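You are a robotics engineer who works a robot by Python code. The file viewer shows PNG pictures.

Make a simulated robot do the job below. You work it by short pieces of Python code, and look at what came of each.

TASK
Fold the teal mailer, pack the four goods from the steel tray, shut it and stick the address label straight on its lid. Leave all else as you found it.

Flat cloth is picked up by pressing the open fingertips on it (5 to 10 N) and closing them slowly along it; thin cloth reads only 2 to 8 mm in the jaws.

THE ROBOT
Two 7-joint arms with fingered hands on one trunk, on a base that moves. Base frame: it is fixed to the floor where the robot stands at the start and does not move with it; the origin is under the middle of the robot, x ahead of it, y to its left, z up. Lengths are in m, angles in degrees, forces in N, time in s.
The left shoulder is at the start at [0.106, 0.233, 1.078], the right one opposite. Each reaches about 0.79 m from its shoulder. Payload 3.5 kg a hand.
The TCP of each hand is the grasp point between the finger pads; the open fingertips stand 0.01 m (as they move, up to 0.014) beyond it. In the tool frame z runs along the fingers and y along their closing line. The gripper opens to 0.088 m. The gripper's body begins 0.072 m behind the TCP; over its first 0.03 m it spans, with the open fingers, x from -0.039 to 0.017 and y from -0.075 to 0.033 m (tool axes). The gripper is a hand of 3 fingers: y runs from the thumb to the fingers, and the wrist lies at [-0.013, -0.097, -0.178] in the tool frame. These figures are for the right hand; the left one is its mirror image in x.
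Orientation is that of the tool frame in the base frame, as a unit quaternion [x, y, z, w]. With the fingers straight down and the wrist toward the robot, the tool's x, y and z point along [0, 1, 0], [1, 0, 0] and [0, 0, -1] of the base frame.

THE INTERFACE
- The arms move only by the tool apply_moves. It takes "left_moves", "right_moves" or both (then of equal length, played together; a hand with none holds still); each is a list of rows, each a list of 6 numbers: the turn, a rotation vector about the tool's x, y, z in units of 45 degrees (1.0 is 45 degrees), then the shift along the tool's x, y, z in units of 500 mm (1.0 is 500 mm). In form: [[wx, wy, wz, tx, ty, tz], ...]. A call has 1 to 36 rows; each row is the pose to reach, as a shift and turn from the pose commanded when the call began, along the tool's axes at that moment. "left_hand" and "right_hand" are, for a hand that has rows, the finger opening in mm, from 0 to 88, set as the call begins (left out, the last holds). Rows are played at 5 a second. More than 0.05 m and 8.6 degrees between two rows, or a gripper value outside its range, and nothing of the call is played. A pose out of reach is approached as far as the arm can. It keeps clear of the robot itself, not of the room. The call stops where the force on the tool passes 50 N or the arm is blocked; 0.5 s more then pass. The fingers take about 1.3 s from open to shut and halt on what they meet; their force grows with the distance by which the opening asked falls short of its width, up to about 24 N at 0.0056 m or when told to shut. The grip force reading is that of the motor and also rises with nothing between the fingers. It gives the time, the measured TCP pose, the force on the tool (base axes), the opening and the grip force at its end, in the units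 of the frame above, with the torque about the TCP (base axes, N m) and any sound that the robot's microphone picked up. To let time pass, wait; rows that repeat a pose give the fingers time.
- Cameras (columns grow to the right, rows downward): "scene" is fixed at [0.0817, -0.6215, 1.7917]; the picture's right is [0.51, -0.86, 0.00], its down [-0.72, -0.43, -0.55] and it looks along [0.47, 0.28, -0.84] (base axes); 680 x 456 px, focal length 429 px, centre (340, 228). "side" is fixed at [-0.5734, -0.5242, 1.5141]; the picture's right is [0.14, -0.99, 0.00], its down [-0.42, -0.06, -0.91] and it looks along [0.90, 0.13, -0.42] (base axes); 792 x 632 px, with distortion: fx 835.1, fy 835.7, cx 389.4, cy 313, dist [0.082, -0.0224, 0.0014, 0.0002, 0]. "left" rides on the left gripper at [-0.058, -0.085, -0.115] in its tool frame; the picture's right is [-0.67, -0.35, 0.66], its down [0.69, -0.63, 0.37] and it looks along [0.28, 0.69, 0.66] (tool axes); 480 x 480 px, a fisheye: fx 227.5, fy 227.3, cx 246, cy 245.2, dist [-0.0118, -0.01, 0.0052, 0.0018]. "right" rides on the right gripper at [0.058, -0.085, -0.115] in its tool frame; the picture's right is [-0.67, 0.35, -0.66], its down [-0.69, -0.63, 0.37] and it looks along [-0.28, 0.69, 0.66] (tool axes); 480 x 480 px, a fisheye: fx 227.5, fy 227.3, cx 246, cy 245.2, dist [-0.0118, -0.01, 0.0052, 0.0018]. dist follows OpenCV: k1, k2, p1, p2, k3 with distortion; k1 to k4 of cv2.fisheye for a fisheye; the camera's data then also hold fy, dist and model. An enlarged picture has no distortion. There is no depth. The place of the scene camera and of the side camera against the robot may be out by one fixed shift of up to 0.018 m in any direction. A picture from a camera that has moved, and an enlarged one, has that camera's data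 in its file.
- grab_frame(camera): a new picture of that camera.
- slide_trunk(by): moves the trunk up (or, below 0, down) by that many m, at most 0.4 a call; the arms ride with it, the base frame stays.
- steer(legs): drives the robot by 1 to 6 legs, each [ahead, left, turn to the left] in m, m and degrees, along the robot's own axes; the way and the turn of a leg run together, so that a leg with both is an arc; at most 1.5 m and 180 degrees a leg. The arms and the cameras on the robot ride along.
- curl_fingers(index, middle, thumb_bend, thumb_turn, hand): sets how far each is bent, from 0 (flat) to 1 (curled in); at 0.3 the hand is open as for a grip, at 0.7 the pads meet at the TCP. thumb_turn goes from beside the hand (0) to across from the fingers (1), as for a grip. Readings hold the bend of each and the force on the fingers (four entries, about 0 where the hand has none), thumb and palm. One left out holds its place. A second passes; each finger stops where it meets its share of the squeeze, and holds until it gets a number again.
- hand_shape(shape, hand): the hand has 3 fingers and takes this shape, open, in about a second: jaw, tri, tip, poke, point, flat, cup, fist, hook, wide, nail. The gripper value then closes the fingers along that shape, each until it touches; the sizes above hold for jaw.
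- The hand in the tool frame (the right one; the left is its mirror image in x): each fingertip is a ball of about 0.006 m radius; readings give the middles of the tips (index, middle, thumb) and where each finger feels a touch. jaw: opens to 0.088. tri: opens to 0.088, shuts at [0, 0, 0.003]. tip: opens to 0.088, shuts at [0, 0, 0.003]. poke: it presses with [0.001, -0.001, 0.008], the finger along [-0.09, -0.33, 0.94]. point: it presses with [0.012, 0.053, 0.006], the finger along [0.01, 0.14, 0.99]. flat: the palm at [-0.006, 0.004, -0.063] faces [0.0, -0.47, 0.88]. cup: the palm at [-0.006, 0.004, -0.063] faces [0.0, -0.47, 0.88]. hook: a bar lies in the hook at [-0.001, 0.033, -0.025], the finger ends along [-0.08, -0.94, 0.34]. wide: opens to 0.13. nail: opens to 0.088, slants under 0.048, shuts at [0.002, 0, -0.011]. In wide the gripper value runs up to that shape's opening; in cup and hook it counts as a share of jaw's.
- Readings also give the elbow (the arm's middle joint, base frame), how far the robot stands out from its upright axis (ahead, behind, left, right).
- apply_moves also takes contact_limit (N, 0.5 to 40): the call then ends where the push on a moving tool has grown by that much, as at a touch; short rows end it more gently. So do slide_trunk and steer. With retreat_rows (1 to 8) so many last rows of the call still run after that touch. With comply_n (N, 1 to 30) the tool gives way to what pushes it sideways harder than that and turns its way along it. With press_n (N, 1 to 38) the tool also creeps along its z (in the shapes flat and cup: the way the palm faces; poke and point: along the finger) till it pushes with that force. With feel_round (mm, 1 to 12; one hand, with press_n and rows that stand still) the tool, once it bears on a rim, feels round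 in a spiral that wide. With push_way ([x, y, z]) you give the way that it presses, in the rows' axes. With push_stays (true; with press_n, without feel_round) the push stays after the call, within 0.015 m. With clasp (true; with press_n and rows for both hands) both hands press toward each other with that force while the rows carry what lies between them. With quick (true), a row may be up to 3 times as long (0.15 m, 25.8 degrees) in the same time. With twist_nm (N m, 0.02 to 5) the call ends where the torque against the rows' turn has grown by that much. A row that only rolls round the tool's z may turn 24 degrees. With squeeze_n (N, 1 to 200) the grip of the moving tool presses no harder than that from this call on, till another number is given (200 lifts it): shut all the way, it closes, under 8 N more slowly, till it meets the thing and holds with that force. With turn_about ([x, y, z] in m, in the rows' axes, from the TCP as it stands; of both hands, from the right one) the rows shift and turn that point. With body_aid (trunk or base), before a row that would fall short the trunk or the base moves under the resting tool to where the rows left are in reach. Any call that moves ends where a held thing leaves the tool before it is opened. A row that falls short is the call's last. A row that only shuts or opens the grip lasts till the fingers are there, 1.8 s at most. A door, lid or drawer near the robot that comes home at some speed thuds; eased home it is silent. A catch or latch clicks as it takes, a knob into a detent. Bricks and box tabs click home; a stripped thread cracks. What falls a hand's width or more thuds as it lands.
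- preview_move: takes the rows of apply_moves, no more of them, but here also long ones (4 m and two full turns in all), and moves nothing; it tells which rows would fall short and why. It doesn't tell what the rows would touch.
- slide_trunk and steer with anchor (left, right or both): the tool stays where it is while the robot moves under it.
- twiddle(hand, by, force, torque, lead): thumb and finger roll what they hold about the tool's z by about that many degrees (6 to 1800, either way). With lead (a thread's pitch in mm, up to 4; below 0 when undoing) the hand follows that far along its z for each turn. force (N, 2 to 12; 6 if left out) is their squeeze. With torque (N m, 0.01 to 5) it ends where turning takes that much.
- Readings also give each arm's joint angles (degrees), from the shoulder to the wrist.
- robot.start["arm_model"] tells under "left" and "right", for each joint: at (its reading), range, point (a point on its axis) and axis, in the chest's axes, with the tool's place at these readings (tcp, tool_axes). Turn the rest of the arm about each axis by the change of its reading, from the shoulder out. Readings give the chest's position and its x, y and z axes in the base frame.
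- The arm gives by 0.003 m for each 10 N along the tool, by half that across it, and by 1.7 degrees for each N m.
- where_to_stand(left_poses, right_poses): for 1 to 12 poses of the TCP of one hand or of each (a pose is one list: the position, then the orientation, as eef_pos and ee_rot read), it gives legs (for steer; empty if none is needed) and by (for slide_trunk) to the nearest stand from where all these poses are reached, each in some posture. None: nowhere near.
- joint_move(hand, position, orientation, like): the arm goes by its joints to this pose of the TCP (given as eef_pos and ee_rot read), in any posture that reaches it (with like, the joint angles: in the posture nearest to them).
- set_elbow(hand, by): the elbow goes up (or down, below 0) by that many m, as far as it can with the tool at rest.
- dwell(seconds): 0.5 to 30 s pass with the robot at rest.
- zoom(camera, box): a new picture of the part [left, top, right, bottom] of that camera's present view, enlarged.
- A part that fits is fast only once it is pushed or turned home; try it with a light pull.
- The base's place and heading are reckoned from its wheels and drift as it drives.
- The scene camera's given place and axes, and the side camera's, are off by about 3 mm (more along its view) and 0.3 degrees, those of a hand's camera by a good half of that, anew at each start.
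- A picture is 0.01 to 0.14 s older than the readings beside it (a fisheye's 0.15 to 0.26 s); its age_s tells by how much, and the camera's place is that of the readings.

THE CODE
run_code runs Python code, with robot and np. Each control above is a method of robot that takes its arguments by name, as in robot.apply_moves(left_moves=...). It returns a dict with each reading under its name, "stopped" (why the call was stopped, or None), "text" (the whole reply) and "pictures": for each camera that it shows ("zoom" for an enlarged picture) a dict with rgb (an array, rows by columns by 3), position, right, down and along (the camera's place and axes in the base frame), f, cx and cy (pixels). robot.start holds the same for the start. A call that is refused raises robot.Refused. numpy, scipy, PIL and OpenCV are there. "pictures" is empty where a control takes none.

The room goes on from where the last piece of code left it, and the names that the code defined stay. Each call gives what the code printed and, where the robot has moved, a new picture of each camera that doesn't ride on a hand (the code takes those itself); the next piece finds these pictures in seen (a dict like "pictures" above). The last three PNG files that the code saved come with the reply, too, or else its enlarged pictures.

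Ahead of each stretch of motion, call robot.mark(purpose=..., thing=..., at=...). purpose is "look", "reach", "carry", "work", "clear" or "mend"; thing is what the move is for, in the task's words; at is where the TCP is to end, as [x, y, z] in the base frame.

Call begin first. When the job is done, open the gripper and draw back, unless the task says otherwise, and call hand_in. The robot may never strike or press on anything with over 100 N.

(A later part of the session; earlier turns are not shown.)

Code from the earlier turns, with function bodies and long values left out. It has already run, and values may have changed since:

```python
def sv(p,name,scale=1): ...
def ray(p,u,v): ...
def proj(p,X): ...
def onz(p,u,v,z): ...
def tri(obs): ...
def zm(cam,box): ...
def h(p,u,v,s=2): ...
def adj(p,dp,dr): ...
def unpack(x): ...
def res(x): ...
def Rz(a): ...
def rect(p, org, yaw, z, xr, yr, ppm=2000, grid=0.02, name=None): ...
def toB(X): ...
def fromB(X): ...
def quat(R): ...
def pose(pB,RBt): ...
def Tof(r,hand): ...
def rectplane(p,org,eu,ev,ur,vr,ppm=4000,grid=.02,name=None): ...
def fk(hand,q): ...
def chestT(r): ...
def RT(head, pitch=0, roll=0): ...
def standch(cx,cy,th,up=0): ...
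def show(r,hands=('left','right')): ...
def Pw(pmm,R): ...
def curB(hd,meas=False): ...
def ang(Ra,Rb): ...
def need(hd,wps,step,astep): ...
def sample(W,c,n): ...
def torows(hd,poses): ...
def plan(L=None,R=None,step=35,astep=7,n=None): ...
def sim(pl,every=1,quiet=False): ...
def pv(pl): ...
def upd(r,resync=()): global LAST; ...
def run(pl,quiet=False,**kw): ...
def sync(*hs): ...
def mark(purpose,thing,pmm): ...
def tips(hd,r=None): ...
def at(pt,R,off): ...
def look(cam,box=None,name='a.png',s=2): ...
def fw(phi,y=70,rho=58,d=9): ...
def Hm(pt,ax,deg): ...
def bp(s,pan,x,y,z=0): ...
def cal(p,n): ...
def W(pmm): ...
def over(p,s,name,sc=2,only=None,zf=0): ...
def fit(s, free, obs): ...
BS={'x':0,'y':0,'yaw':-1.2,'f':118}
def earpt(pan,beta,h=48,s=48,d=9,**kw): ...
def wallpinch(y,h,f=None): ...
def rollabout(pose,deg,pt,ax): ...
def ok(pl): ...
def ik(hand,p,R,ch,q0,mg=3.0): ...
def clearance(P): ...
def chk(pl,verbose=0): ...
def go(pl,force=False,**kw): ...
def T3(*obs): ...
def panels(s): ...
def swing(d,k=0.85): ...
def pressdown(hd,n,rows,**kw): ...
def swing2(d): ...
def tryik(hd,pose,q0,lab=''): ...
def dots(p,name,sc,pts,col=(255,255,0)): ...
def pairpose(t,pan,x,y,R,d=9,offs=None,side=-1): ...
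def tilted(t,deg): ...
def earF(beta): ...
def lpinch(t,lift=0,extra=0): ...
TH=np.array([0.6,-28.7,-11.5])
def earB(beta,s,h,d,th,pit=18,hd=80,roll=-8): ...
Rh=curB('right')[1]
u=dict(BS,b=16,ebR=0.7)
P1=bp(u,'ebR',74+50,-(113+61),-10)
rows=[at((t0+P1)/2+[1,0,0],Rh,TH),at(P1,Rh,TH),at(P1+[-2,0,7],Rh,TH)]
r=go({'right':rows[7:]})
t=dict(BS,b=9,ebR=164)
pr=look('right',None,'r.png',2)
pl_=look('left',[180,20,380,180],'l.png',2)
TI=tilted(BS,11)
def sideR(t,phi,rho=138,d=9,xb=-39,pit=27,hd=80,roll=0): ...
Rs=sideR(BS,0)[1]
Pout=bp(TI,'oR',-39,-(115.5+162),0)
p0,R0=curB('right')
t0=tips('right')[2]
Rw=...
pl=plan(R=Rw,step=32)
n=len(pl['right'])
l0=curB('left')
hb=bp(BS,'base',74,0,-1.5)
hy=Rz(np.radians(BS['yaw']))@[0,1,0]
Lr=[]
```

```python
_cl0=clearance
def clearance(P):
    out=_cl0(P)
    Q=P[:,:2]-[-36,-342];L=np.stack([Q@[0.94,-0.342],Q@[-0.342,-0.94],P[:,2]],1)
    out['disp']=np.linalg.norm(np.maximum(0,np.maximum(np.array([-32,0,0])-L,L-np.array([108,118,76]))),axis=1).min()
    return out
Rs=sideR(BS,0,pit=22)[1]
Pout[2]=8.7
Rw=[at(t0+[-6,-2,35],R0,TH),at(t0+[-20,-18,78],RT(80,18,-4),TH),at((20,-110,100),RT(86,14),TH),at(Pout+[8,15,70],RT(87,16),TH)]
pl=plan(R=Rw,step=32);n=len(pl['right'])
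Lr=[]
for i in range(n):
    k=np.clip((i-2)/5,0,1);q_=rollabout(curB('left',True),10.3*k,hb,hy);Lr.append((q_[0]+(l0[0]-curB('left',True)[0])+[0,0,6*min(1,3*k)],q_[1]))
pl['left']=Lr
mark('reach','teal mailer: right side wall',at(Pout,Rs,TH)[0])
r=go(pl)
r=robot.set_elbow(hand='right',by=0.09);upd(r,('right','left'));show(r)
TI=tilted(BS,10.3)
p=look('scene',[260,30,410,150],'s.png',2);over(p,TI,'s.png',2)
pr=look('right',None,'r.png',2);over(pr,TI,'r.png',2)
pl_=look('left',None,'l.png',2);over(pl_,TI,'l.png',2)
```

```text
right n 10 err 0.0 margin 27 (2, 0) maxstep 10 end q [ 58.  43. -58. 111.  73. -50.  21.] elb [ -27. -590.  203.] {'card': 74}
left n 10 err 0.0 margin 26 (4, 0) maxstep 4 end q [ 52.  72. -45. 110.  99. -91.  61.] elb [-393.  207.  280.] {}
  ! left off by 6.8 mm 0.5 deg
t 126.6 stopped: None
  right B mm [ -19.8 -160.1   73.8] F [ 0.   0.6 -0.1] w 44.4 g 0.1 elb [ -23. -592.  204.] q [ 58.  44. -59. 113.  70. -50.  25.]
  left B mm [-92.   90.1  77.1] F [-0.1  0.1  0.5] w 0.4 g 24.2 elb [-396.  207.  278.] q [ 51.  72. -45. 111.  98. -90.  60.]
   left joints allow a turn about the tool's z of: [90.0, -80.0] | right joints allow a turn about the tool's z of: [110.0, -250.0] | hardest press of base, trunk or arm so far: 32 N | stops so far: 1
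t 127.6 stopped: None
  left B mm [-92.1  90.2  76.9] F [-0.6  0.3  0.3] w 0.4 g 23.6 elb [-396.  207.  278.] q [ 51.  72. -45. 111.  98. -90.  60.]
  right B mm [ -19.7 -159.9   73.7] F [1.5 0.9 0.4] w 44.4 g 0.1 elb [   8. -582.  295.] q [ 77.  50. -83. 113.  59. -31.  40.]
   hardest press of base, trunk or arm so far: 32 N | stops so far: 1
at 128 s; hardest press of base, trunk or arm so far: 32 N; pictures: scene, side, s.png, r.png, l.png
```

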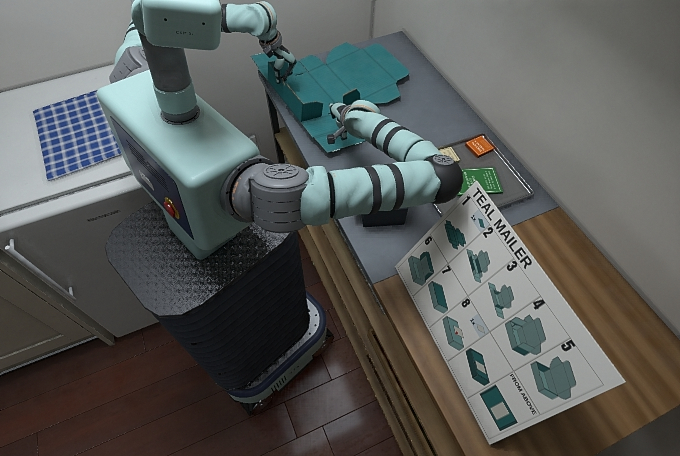

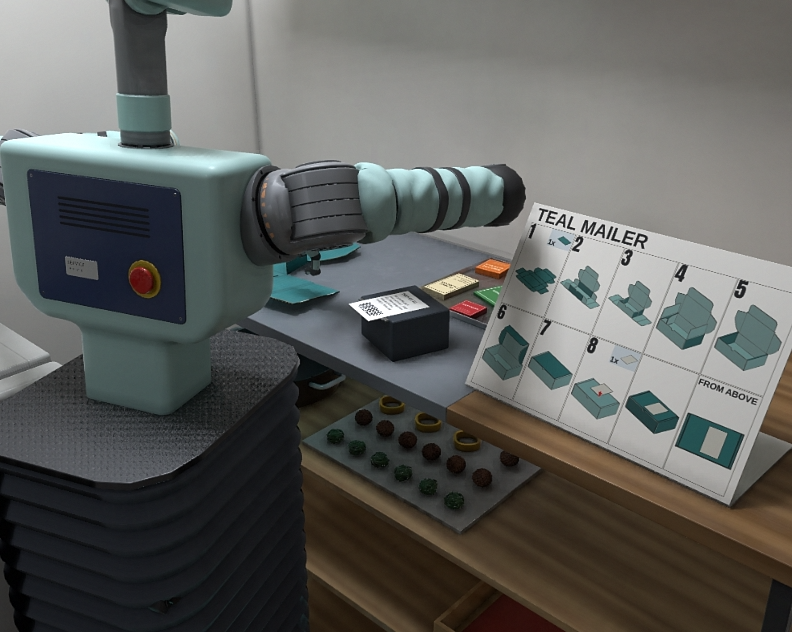

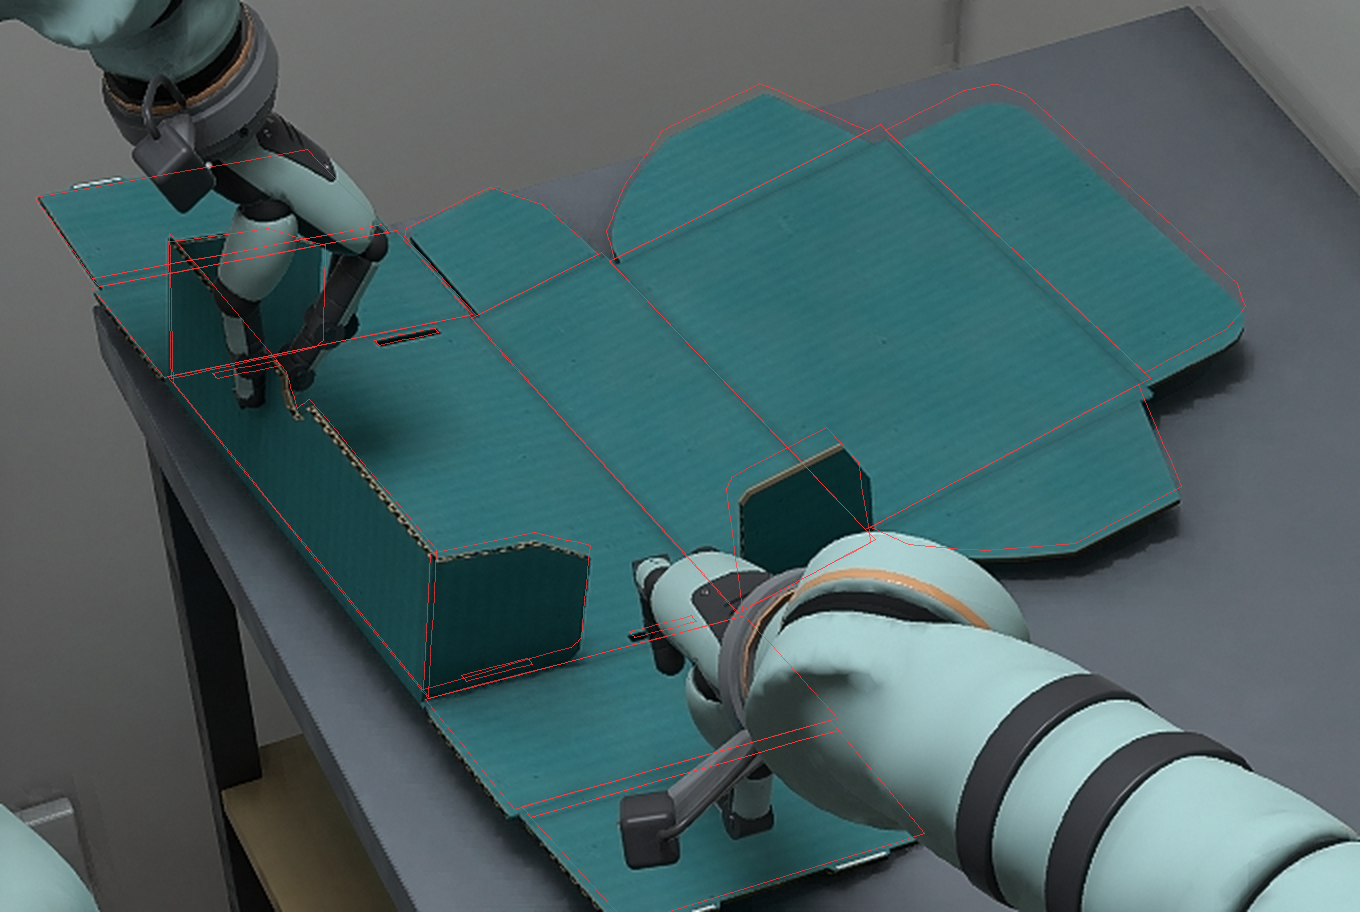

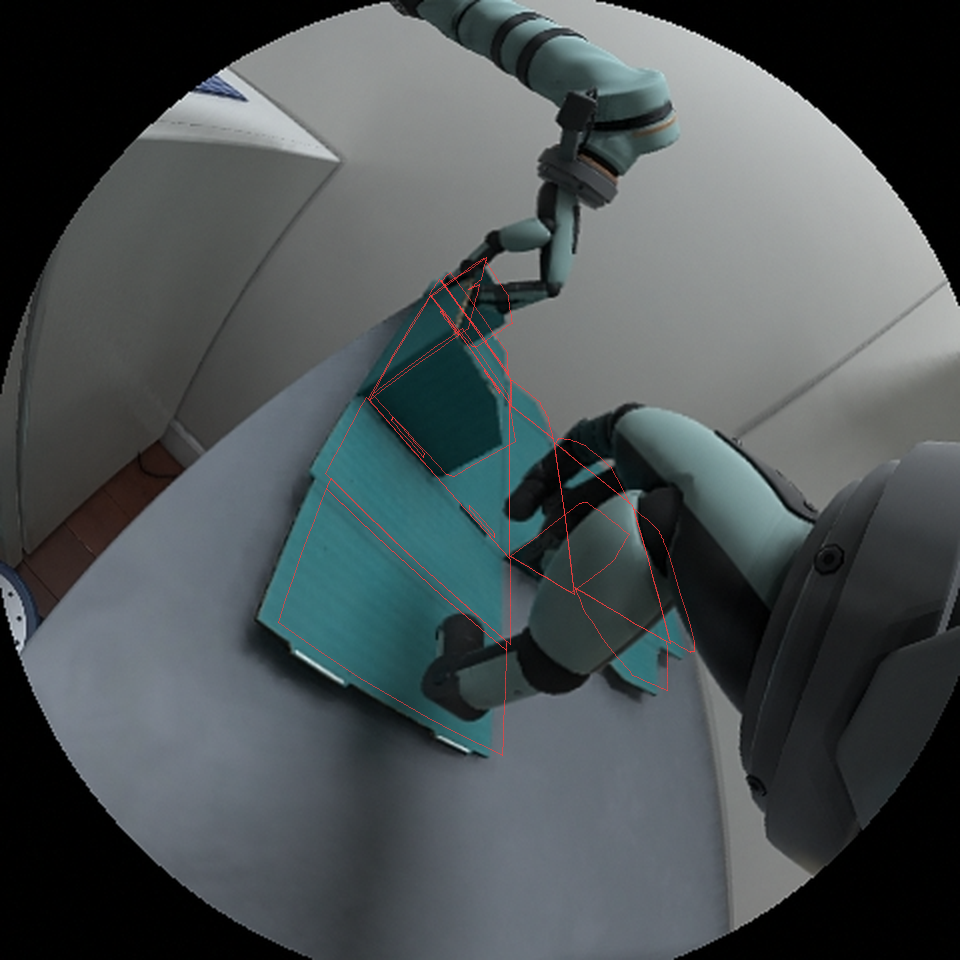

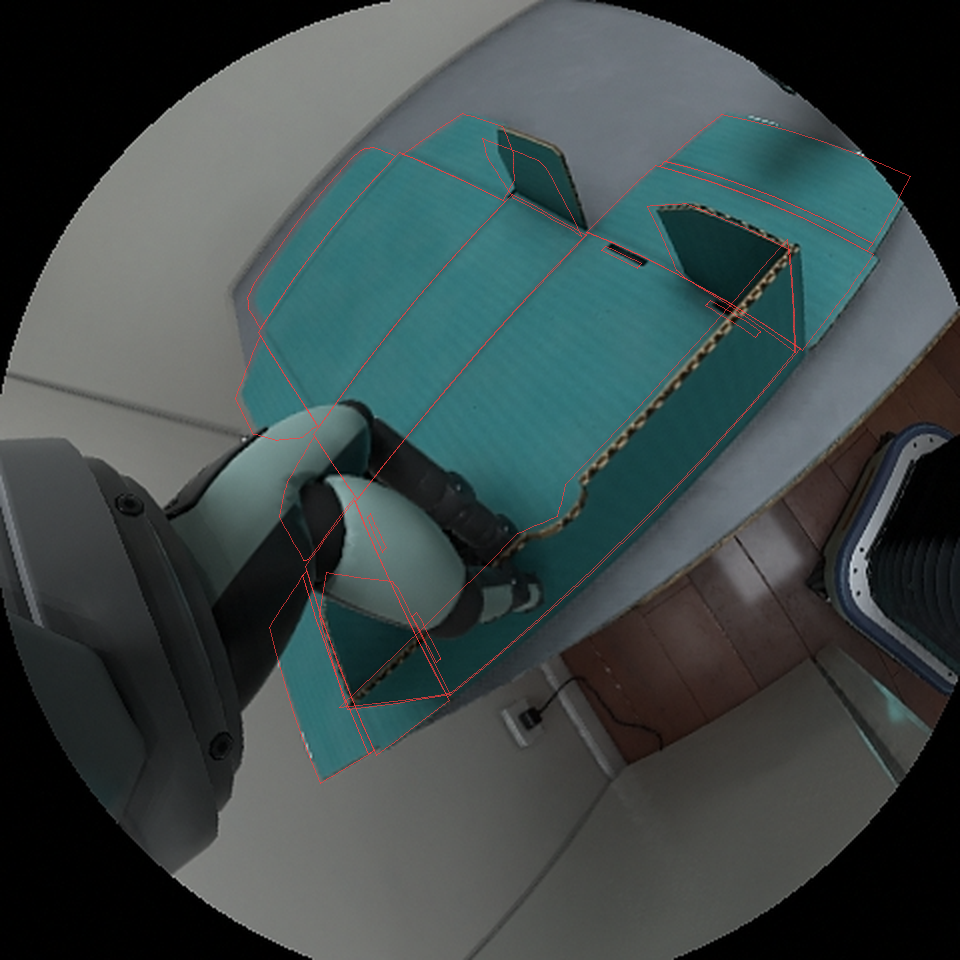

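```python
obs=[(p,2,'base',24,109.5,0,378,343),(p,2,'base',54,109.5,0,438,332),(p,2,'iL',-69,260,0,39,200),(p,2,'iR',68.5,-260,0,918,842),(p,2,'oR',-76,-186.5,0,507,817),
(pr,2,'iR',-69,-260,0,258,619),(pr,2,'iR',68.5,-260,0,490,755),(pr,2,'oR',-76,-186.5,0,308,470),(pl_,2,'oR',-76,-186.5,0,877,260),(pl_,2,'iR',68.5,-260,0,724,114),(pl_,2,'iL',-69,260,0,323,781),
(p,2,'f',-144.5,-113,-1.5,436,557),(pl_,2,'f',-144.5,-113,-1.5,797,248),(pl_,2,'f',-144.5,113,-1.5,350,705),(p,2,'ebR',125,-184,-1.5,841,447),(pl_,2,'ebR',125,-184,-1.5,500,129),(p,2,'ebL',125,184,0,491,189)]
fit(TI,['x','y','z','yaw','pitch','roll','f','b','ebR','oR'],obs)
print('tab underside',bp(TI,'iR',-39,-264,-3).round(1),'corner',bp(TI,'iR',-69,-260,-3).round(1),T3((pr,2,258,619),(p,2,622,960)) if 0 else '')
print(T3((pr,2,308,470),(p,2,507,817)),T3((pr,2,490,755),(p,2,918,842)))
over(pr,TI,'r.png',2)
```

```text
{'x': -28.7, 'y': 72.1, 'z': 11.9, 'yaw': 6.9, 'pitch': 9.1, 'roll': 0.2, 'f': 90.7, 'b': 14.6, 'ebR': 83.6, 'oR': -0.2} res [1.1 0.4 1.1 0.2 1.3 1.3 2.6 3.  1.9 3.1 0.9 1.4 1.3 2.  0.3 1.  1.3]
tab underside [ -35.9 -194.7   16.7] corner [ -65.8 -194.3   21.5] 
(array([ -83.6, -129.9,   34.1]), [0.0014, 0.0014]) (array([  71.2, -174.7,   -1.7]), [0.0008, 0.0008])
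at 128 s; hardest press of base, trunk or arm so far: 32 N; pictures: r.png
```

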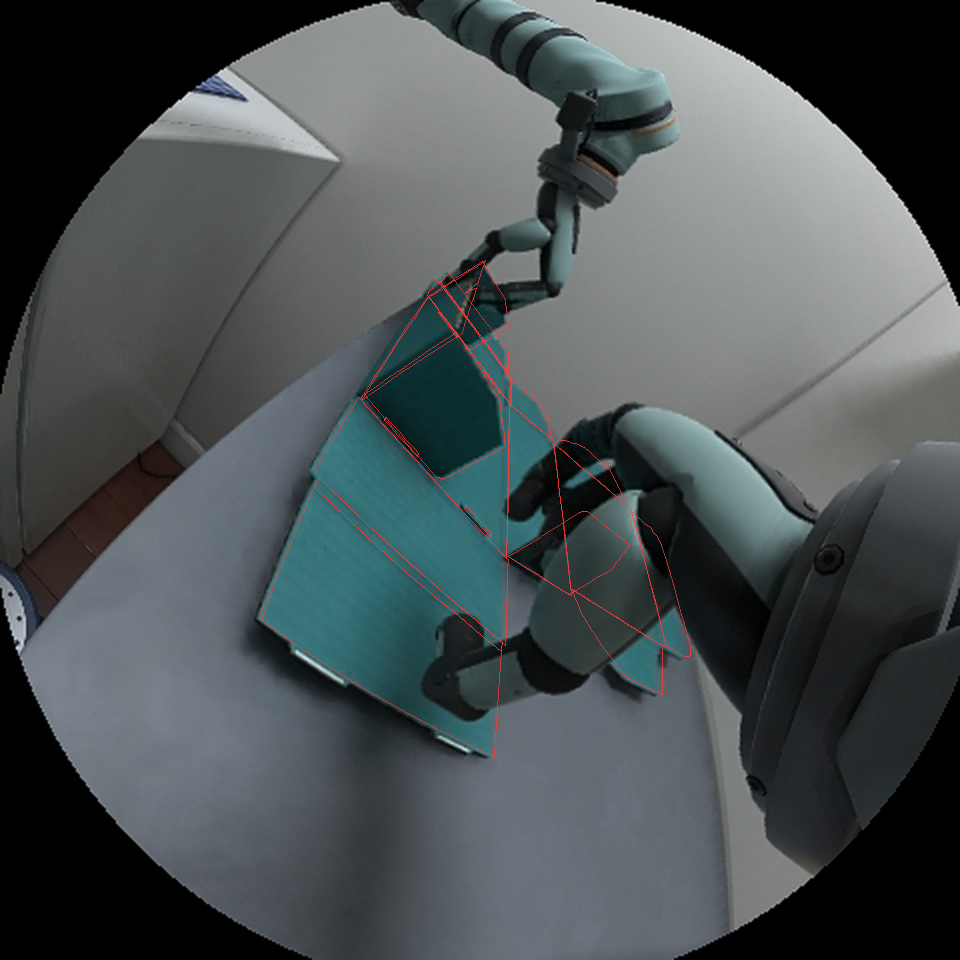

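```python
BS.update(x=-29.2,y=72.2,yaw=7.0,f=89,ebR=82)
hb=bp(BS,'base',74,0,-1.5);hy=Rz(np.radians(BS['yaw']))@[0,1,0]
XB=-45
Rs=sideR(BS,0,pit=22)[1]
Pout=bp(TI,'oR',XB,-(115.5+162),0);Pout[2]=8.9
Pin=bp(TI,'oR',XB,-(115.5+138),0);Pin[2]=8.9
pl=plan(R=[at(Pout+[2,0,35],Rs,TH),at(Pout,Rs,TH)],step=22)
pl['right']+=[at((Pout+Pin)/2,Rs,TH),at(Pin,Rs,TH)]
n=len(pl['right']);l0=curB('left')
pl['left']=[rollabout(l0,1.2*min(1,(i+1)/3),hb,hy) for i in range(n)]
chk(pl,1)
```

```text
0 [ -27. -169.   59.] [ 71.  50. -80. 114.  53. -28.  39.] [  -4. -596.  268.]
   1 [ -35. -177.   45.] [ 65.  51. -78. 115.  47. -26.  38.] [ -15. -612.  244.]
   2 [ -36. -178.   27.] [ 62.  50. -78. 113.  44. -24.  37.] [ -20. -612.  229.]
   3 [ -37. -178.    9.] [ 60.  48. -78. 111.  42. -23.  36.] [ -24. -611.  217.]
   4 [ -39. -166.    9.] [ 60.  46. -78. 110.  42. -24.  36.] [ -23. -600.  213.]
   5 [ -40. -154.    9.] [ 61.  44. -78. 109.  42. -25.  37.] [ -22. -589.  209.]
right n 6 err 0.0 margin 29 (4, 1) maxstep 7 end q [ 61.  44. -78. 109.  42. -25.  37.] elb [ -22. -589.  209.] {'disp': 62, 'card': 72}
   0 [-92.  90.  78.] [ 52.  71. -46. 110.  99. -91.  60.] [-391.  207.  278.]
   1 [-91.  90.  79.] [ 52.  71. -46. 109. 100. -91.  60.] [-389.  206.  278.]
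   2 [-90.  90.  80.] [ 53.  71. -46. 109. 100. -92.  60.] [-388.  206.  279.]
   3 [-90.  90.  80.] [ 53.  71. -46. 109. 100. -92.  60.] [-388.  206.  279.]
   4 [-90.  90.  80.] [ 53.  71. -46. 109. 100. -92.  60.] [-388.  206.  279.]
   5 [-90.  90.  80.] [ 53.  71. -46. 109. 100. -92.  60.] [-388.  206.  279.]
left n 6 err 0.0 margin 34 (4, 0) maxstep 2 end q [ 53.  71. -46. 109. 100. -92.  60.] elb [-388.  206.  279.] {}
at 128 s; hardest press of base, trunk or arm so far: 32 N; pictures: none, as the robot has not moved
```

```python
for hd_,pit,roll in [(80,22,0),(70,22,0),(62,22,0),(80,20,0),(80,21,-10),(80,21,10),(72,21,-10),(90,21,-12)]:
    Rs=sideR(BS,0,pit=pit,hd=hd_,roll=roll)[1]
    pl=plan(R=[at(Pout+[2,0,35],Rs,TH),at(Pout,Rs,TH),at(Pin,Rs,TH)],step=22)
    print(hd_,pit,roll,end=' ');chk(pl)
```

```text
80 22 0 right n 5 err 0.0 margin 29 (4, 1) maxstep 7 end q [ 61.  44. -78. 109.  42. -25.  37.] elb [ -22. -589.  209.] {'disp': 62, 'card': 72}
70 22 0 right n 5 err 0.0 margin 25 (4, 1) maxstep 12 end q [ 54.  42. -71. 112.  32. -38.  52.] elb [ -39. -594.  178.] {'disp': 61, 'card': 71}
62 22 0 right n 6 err 0.0 margin 23 (4, 2) maxstep 11 end q [ 50.  40. -69. 114.  26. -48.  63.] elb [ -49. -592.  161.] {'disp': 62, 'card': 71}
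80 20 0 right n 5 err 0.0 margin 29 (4, 1) maxstep 6 end q [ 63.  44. -79. 108.  44. -27.  38.] elb [ -18. -583.  216.] {'disp': 67, 'card': 73}
80 21 -10 right n 5 err 0.0 margin 24 (4, 1) maxstep 13 end q [ 56.  42. -74. 113.  29. -39.  46.] elb [ -33. -589.  186.] {'disp': 63, 'card': 70}
80 21 10 right n 5 err 0.0 margin 33 (4, 0) maxstep 14 end q [ 74.  45. -93. 103.  64.  -8.  23.] elb [  -0. -566.  263.] {'disp': 63, 'card': 84}
72 21 -10 right n 5 err 0.0 margin 23 (4, 1) maxstep 15 end q [ 53.  40. -72. 115.  24. -49.  57.] elb [ -41. -586.  171.] {'disp': 65, 'card': 70}
90 21 -12 right n 5 err 0.0 margin 27 (4, 1) maxstep 9 end q [ 61.  44. -78. 111.  36. -28.  32.] elb [ -22. -587.  209.] {'disp': 63, 'card': 72}
at 128 s; hardest press of base, trunk or arm so far: 32 N; pictures: none, as the robot has not moved
```

```python
Rs=sideR(BS,0,pit=20.5)[1];Pout[2]=Pin[2]=8.3
pl=plan(R=[at(Pout+[2,0,35],Rs,TH),at(Pout,Rs,TH)],step=22)
pl['right']+=[at((Pout+Pin)/2,Rs,TH),at(Pin,Rs,TH)]
n=len(pl['right']);l0=curB('left')
pl['left']=[rollabout(l0,0.8*min(1,(i+1)/3),hb,hy) for i in range(n)]
r=go(pl,force=True);print(tips('right').round(1),r['right_finger forces'])
pr=look('right',None,'r.png',2);over(pr,TI,'r.png',2)
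z=look('side',[250,230,430,350],'d.png',1.2)
```

```text
right n 6 err 0.0 margin 29 (4, 1) maxstep 6 end q [ 62.  44. -79. 108.  44. -26.  38.] elb [ -19. -585.  214.] {'disp': 65, 'card': 72}
left n 6 err 0.0 margin 34 (4, 0) maxstep 2 end q [ 52.  71. -46. 109. 100. -91.  60.] elb [-389.  206.  278.] {}
  ! left off by 2.7 mm 0.6 deg
t 129.2 stopped: None
  right B mm [ -42.1 -153.8    9.2] F [ 0.5 -1.   1.8] w 44.2 g 0.1 elb [ -20. -584.  213.] q [ 62.  44. -78. 110.  43. -28.  38.]
  left B mm [-91.7  92.3  77. ] F [ 0.6  1.1 -0.6] w 0.4 g 23.9 elb [-397.  209.  279.] q [ 52.  72. -46. 111.  99. -91.  60.]
   left joints allow a turn about the tool's z of: [90.0, -120.0] | right joints allow a turn about the tool's z of: [100.0, -140.0] | hardest press of base, trunk or arm so far: 32 N | stops so far: 1
[[ -40.8 -131.6   29.5]
 [ -34.8 -170.8   45.9]
 [ -43.6 -185.1    9.5]] [1.3, 0.0, 0.0, 0.0, 0.0, 0.0]
at 129 s; hardest press of base, trunk or arm so far: 32 N; pictures: scene, side, r.png, d.png
```

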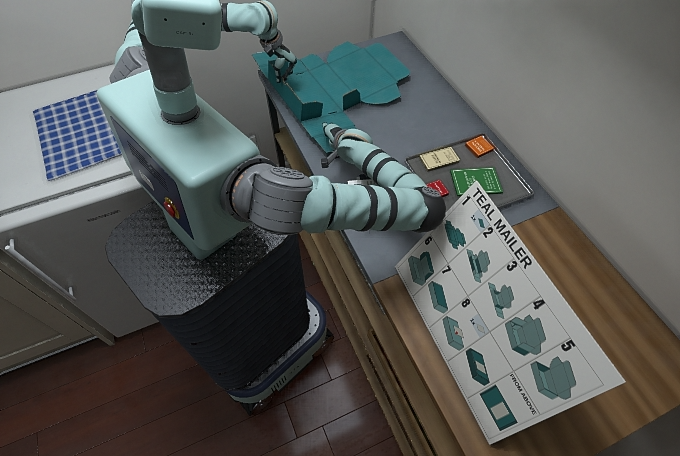

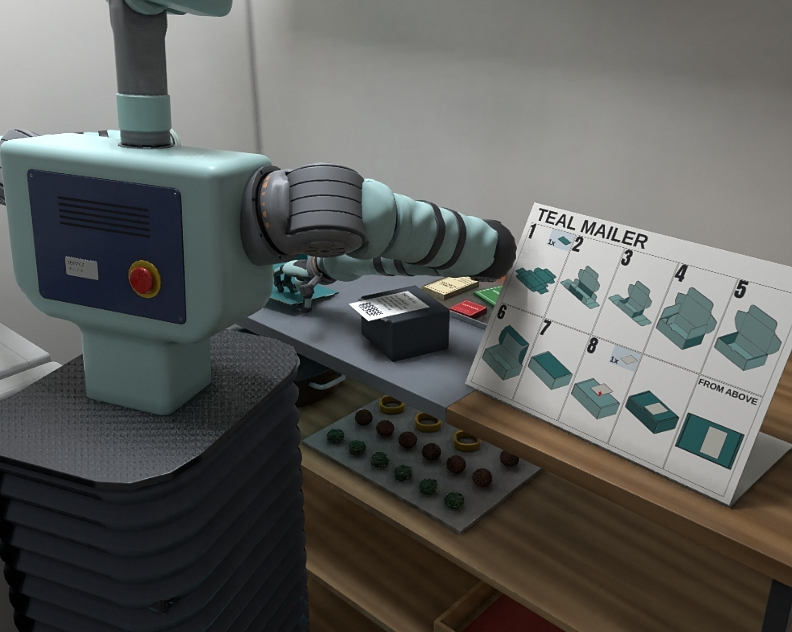

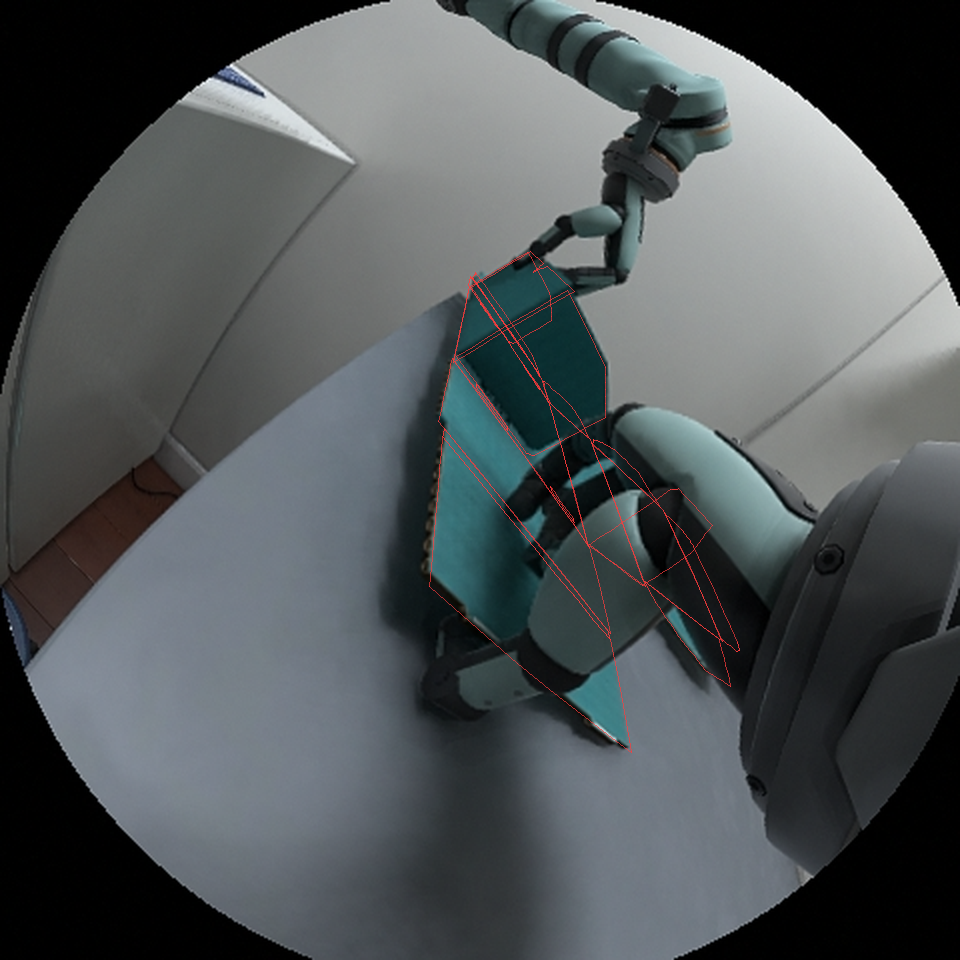

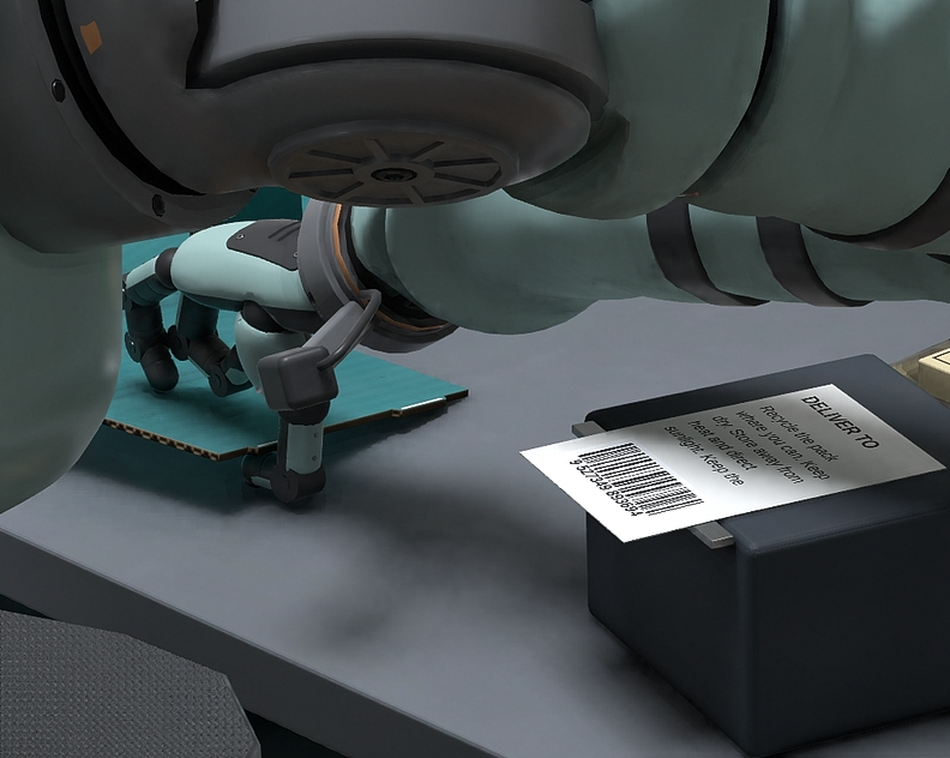

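```python
l0=curB('left');lm=curB('left',True)
BS.update(y=73.5)
hb=bp(BS,'base',74,0,-1.5)
ldn=(np.array([-103.7,90.0,52.0]),RT(BS['yaw'],-9));off=l0[0]-lm[0];print(off)
Lr=plan(L=[(ldn[0]+[0,0,2],ldn[1])],n=3)['left']+[(ldn[0]+[0,0,-6.5],ldn[1])]
Rr=[at(Pin+[0,1,0.5],Rs,TH),at(Pin+[0,3,1],Rs,TH),at(Pin+[0,3.5,1],Rs,TH),at(Pin+[0,3.5,2],Rs,TH)]
for phi in [11,18,27,37,47,57,67,77,85,91]:
    Rr.append(sideR(BS,phi,rho=135.5,xb=XB,pit=20.5-phi*0.1))
Lr+=[Lr[-1]]*(len(Rr)-len(Lr))
for q_ in Rr: print((q_[0]+q_[1]@TH).round(1),end=' ')
mark('work','teal mailer: crease of the right side wall',Rr[-1][0])
r=go({'left':Lr[:8],'right':Rr[:8]},force=True);print(r['right_finger forces'])
t=dict(BS,oR=37)
pr=look('right',None,'r.png',2);over(pr,t,'r.png',2)
pl_=look('left',None,'l.png',2);over(pl_,t,'l.png',2);dots(pl_,'l.png',2,tips('right'))
```

```text
[ 0.6826 -1.958   1.7668]
[ -42.6 -183.9    8.8] [ -42.6 -181.9    9.3] [ -42.6 -181.4    9.3] [ -42.6 -181.4   10.3] [ -43.4 -180.1   20. ] [ -43.8 -176.8   36.2] [ -44.7 -169.8   56.3] [ -46.1 -158.5   77.1] [ -47.9 -143.8   95.5] [ -50.  -126.1  111.1] [ -52.5 -106.   123.3] [-55.2 -84.1 131.8] [-57.4 -65.8 135.8] [-59.2 -51.7 137.1] left n 8 err 0.0 margin 25 (4, 2) maxstep 7 end q [ 39.  74. -42. 119.  79. -76.  62.] elb [-435.  210.  260.] {}
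right n 8 err 0.0 margin 33 (4, 6) maxstep 4 end q [ 75.  43. -79. 111.  57. -36.  43.] elb [   3. -552.  269.] {'disp': 72, 'card': 72}
  ! left off by 7.3 mm 0.7 deg
t 132.0 stopped: None
  left B mm [-103.4   92.1   52.5] F [-0.2  2.4 17.6] w 0.4 g 24.0 elb [-436.  209.  270.] q [ 39.  76. -41. 120.  79. -76.  62.]
  right B mm [ -45.3 -129.2   74.6] F [ 0.1 -0.4 -0.7] w 44.1 g 0.1 elb [   1. -553.  274.] q [ 75.  43. -80. 112.  55. -36.  44.]
   left joints allow a turn about the tool's z of: [120.0, -70.0] | right joints allow a turn about the tool's z of: [100.0, -10.0] | hardest press of base, trunk or arm so far: 32 N | stops so far: 1
[0.1, 0.0, 0.0, 0.0, 1.1, 0.0]
at 132 s; hardest press of base, trunk or arm so far: 32 N; pictures: scene, side, r.png, l.png
```

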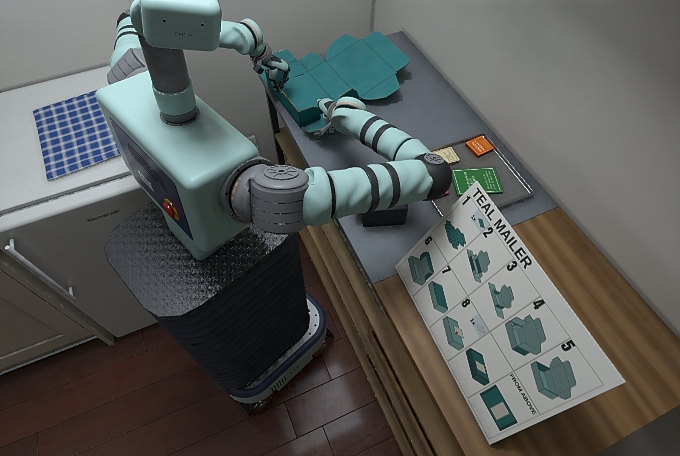

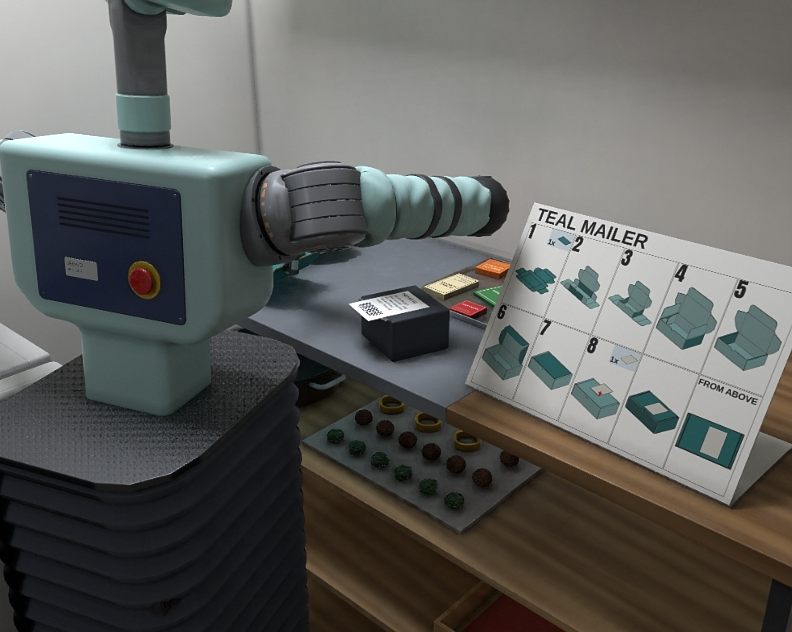

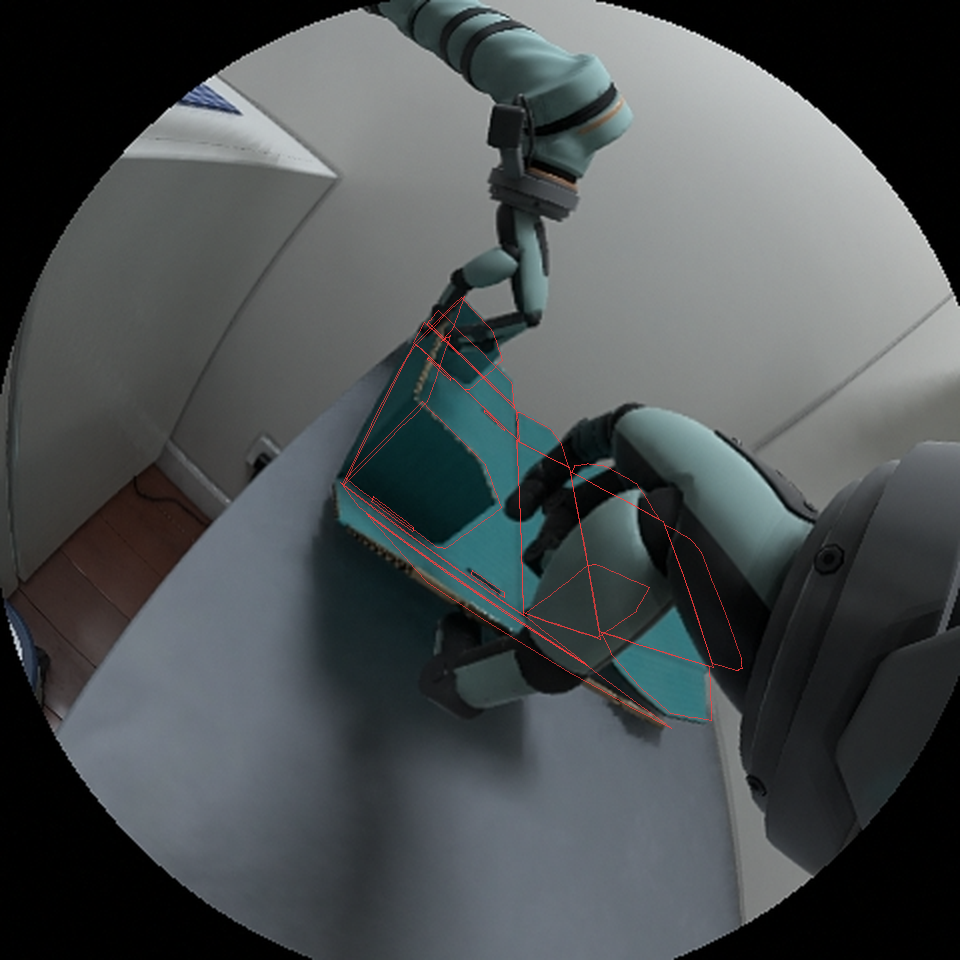

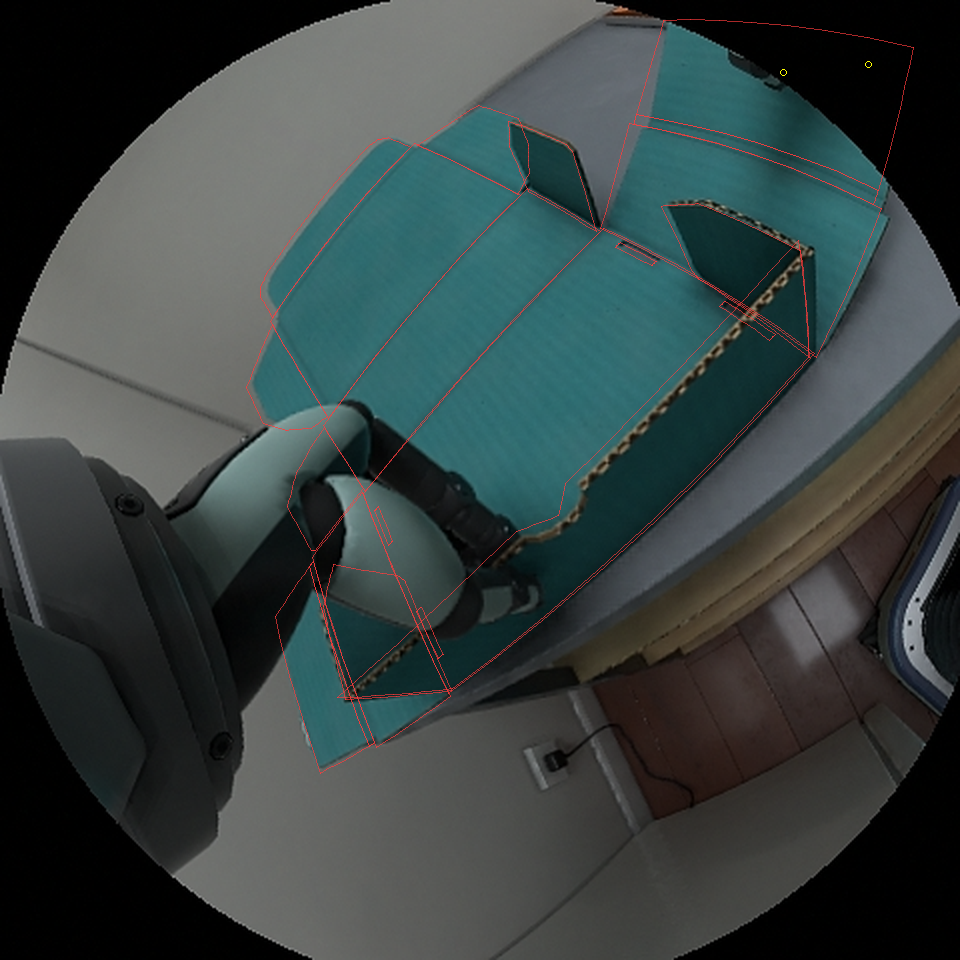

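```python
Rr=[sideR(BS,phi,rho=135,xb=XB,pit=20.5-phi*0.1) for phi in [47,57,67,77,86,93]]
r=go({'right':Rr});show(r,('left',));print(r['right_finger forces'])
t=dict(BS,oR=90,iR=4,sR=2)
p=look('scene',[260,30,410,150],'s.png',2);over(p,t,'s.png',2)
pl_=look('left',None,'l.png',2);over(pl_,t,'l.png',2);dots(pl_,'l.png',2,tips('right'))
```

```text
right n 6 err 0.0 margin 35 (4, 0) maxstep 5 end q [ 93.  24. -81.  90.  78. -43.  41.] elb [  -8. -428.  330.] {'card': 105}
  ! right off by 3.4 mm 0.5 deg
t 133.9 stopped: None
  right B mm [-59.9 -16.7 133.5] F [ 0.  -0.4  0.5] w 44.1 g 0.0 elb [  -7. -430.  333.] q [ 94.  24. -81.  92.  77. -43.  42.]
   right joints allow a turn about the tool's z of: [100.0, -90.0] | hardest press of base, trunk or arm so far: 32 N | stops so far: 1
t 133.9 stopped: None
  left B mm [-103.4   92.1   52.5] F [-0.3  0.6 16.4] w 0.4 g 24.2 elb [-436.  209.  270.] q [ 39.  76. -41. 120.  79. -76.  62.]
   right joints allow a turn about the tool's z of: [100.0, -90.0] | hardest press of base, trunk or arm so far: 32 N | stops so far: 1
[0.0, 0.0, 0.0, 0.0, 0.6, 0.1]
at 134 s; hardest press of base, trunk or arm so far: 32 N; pictures: scene, side, s.png, l.png
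```

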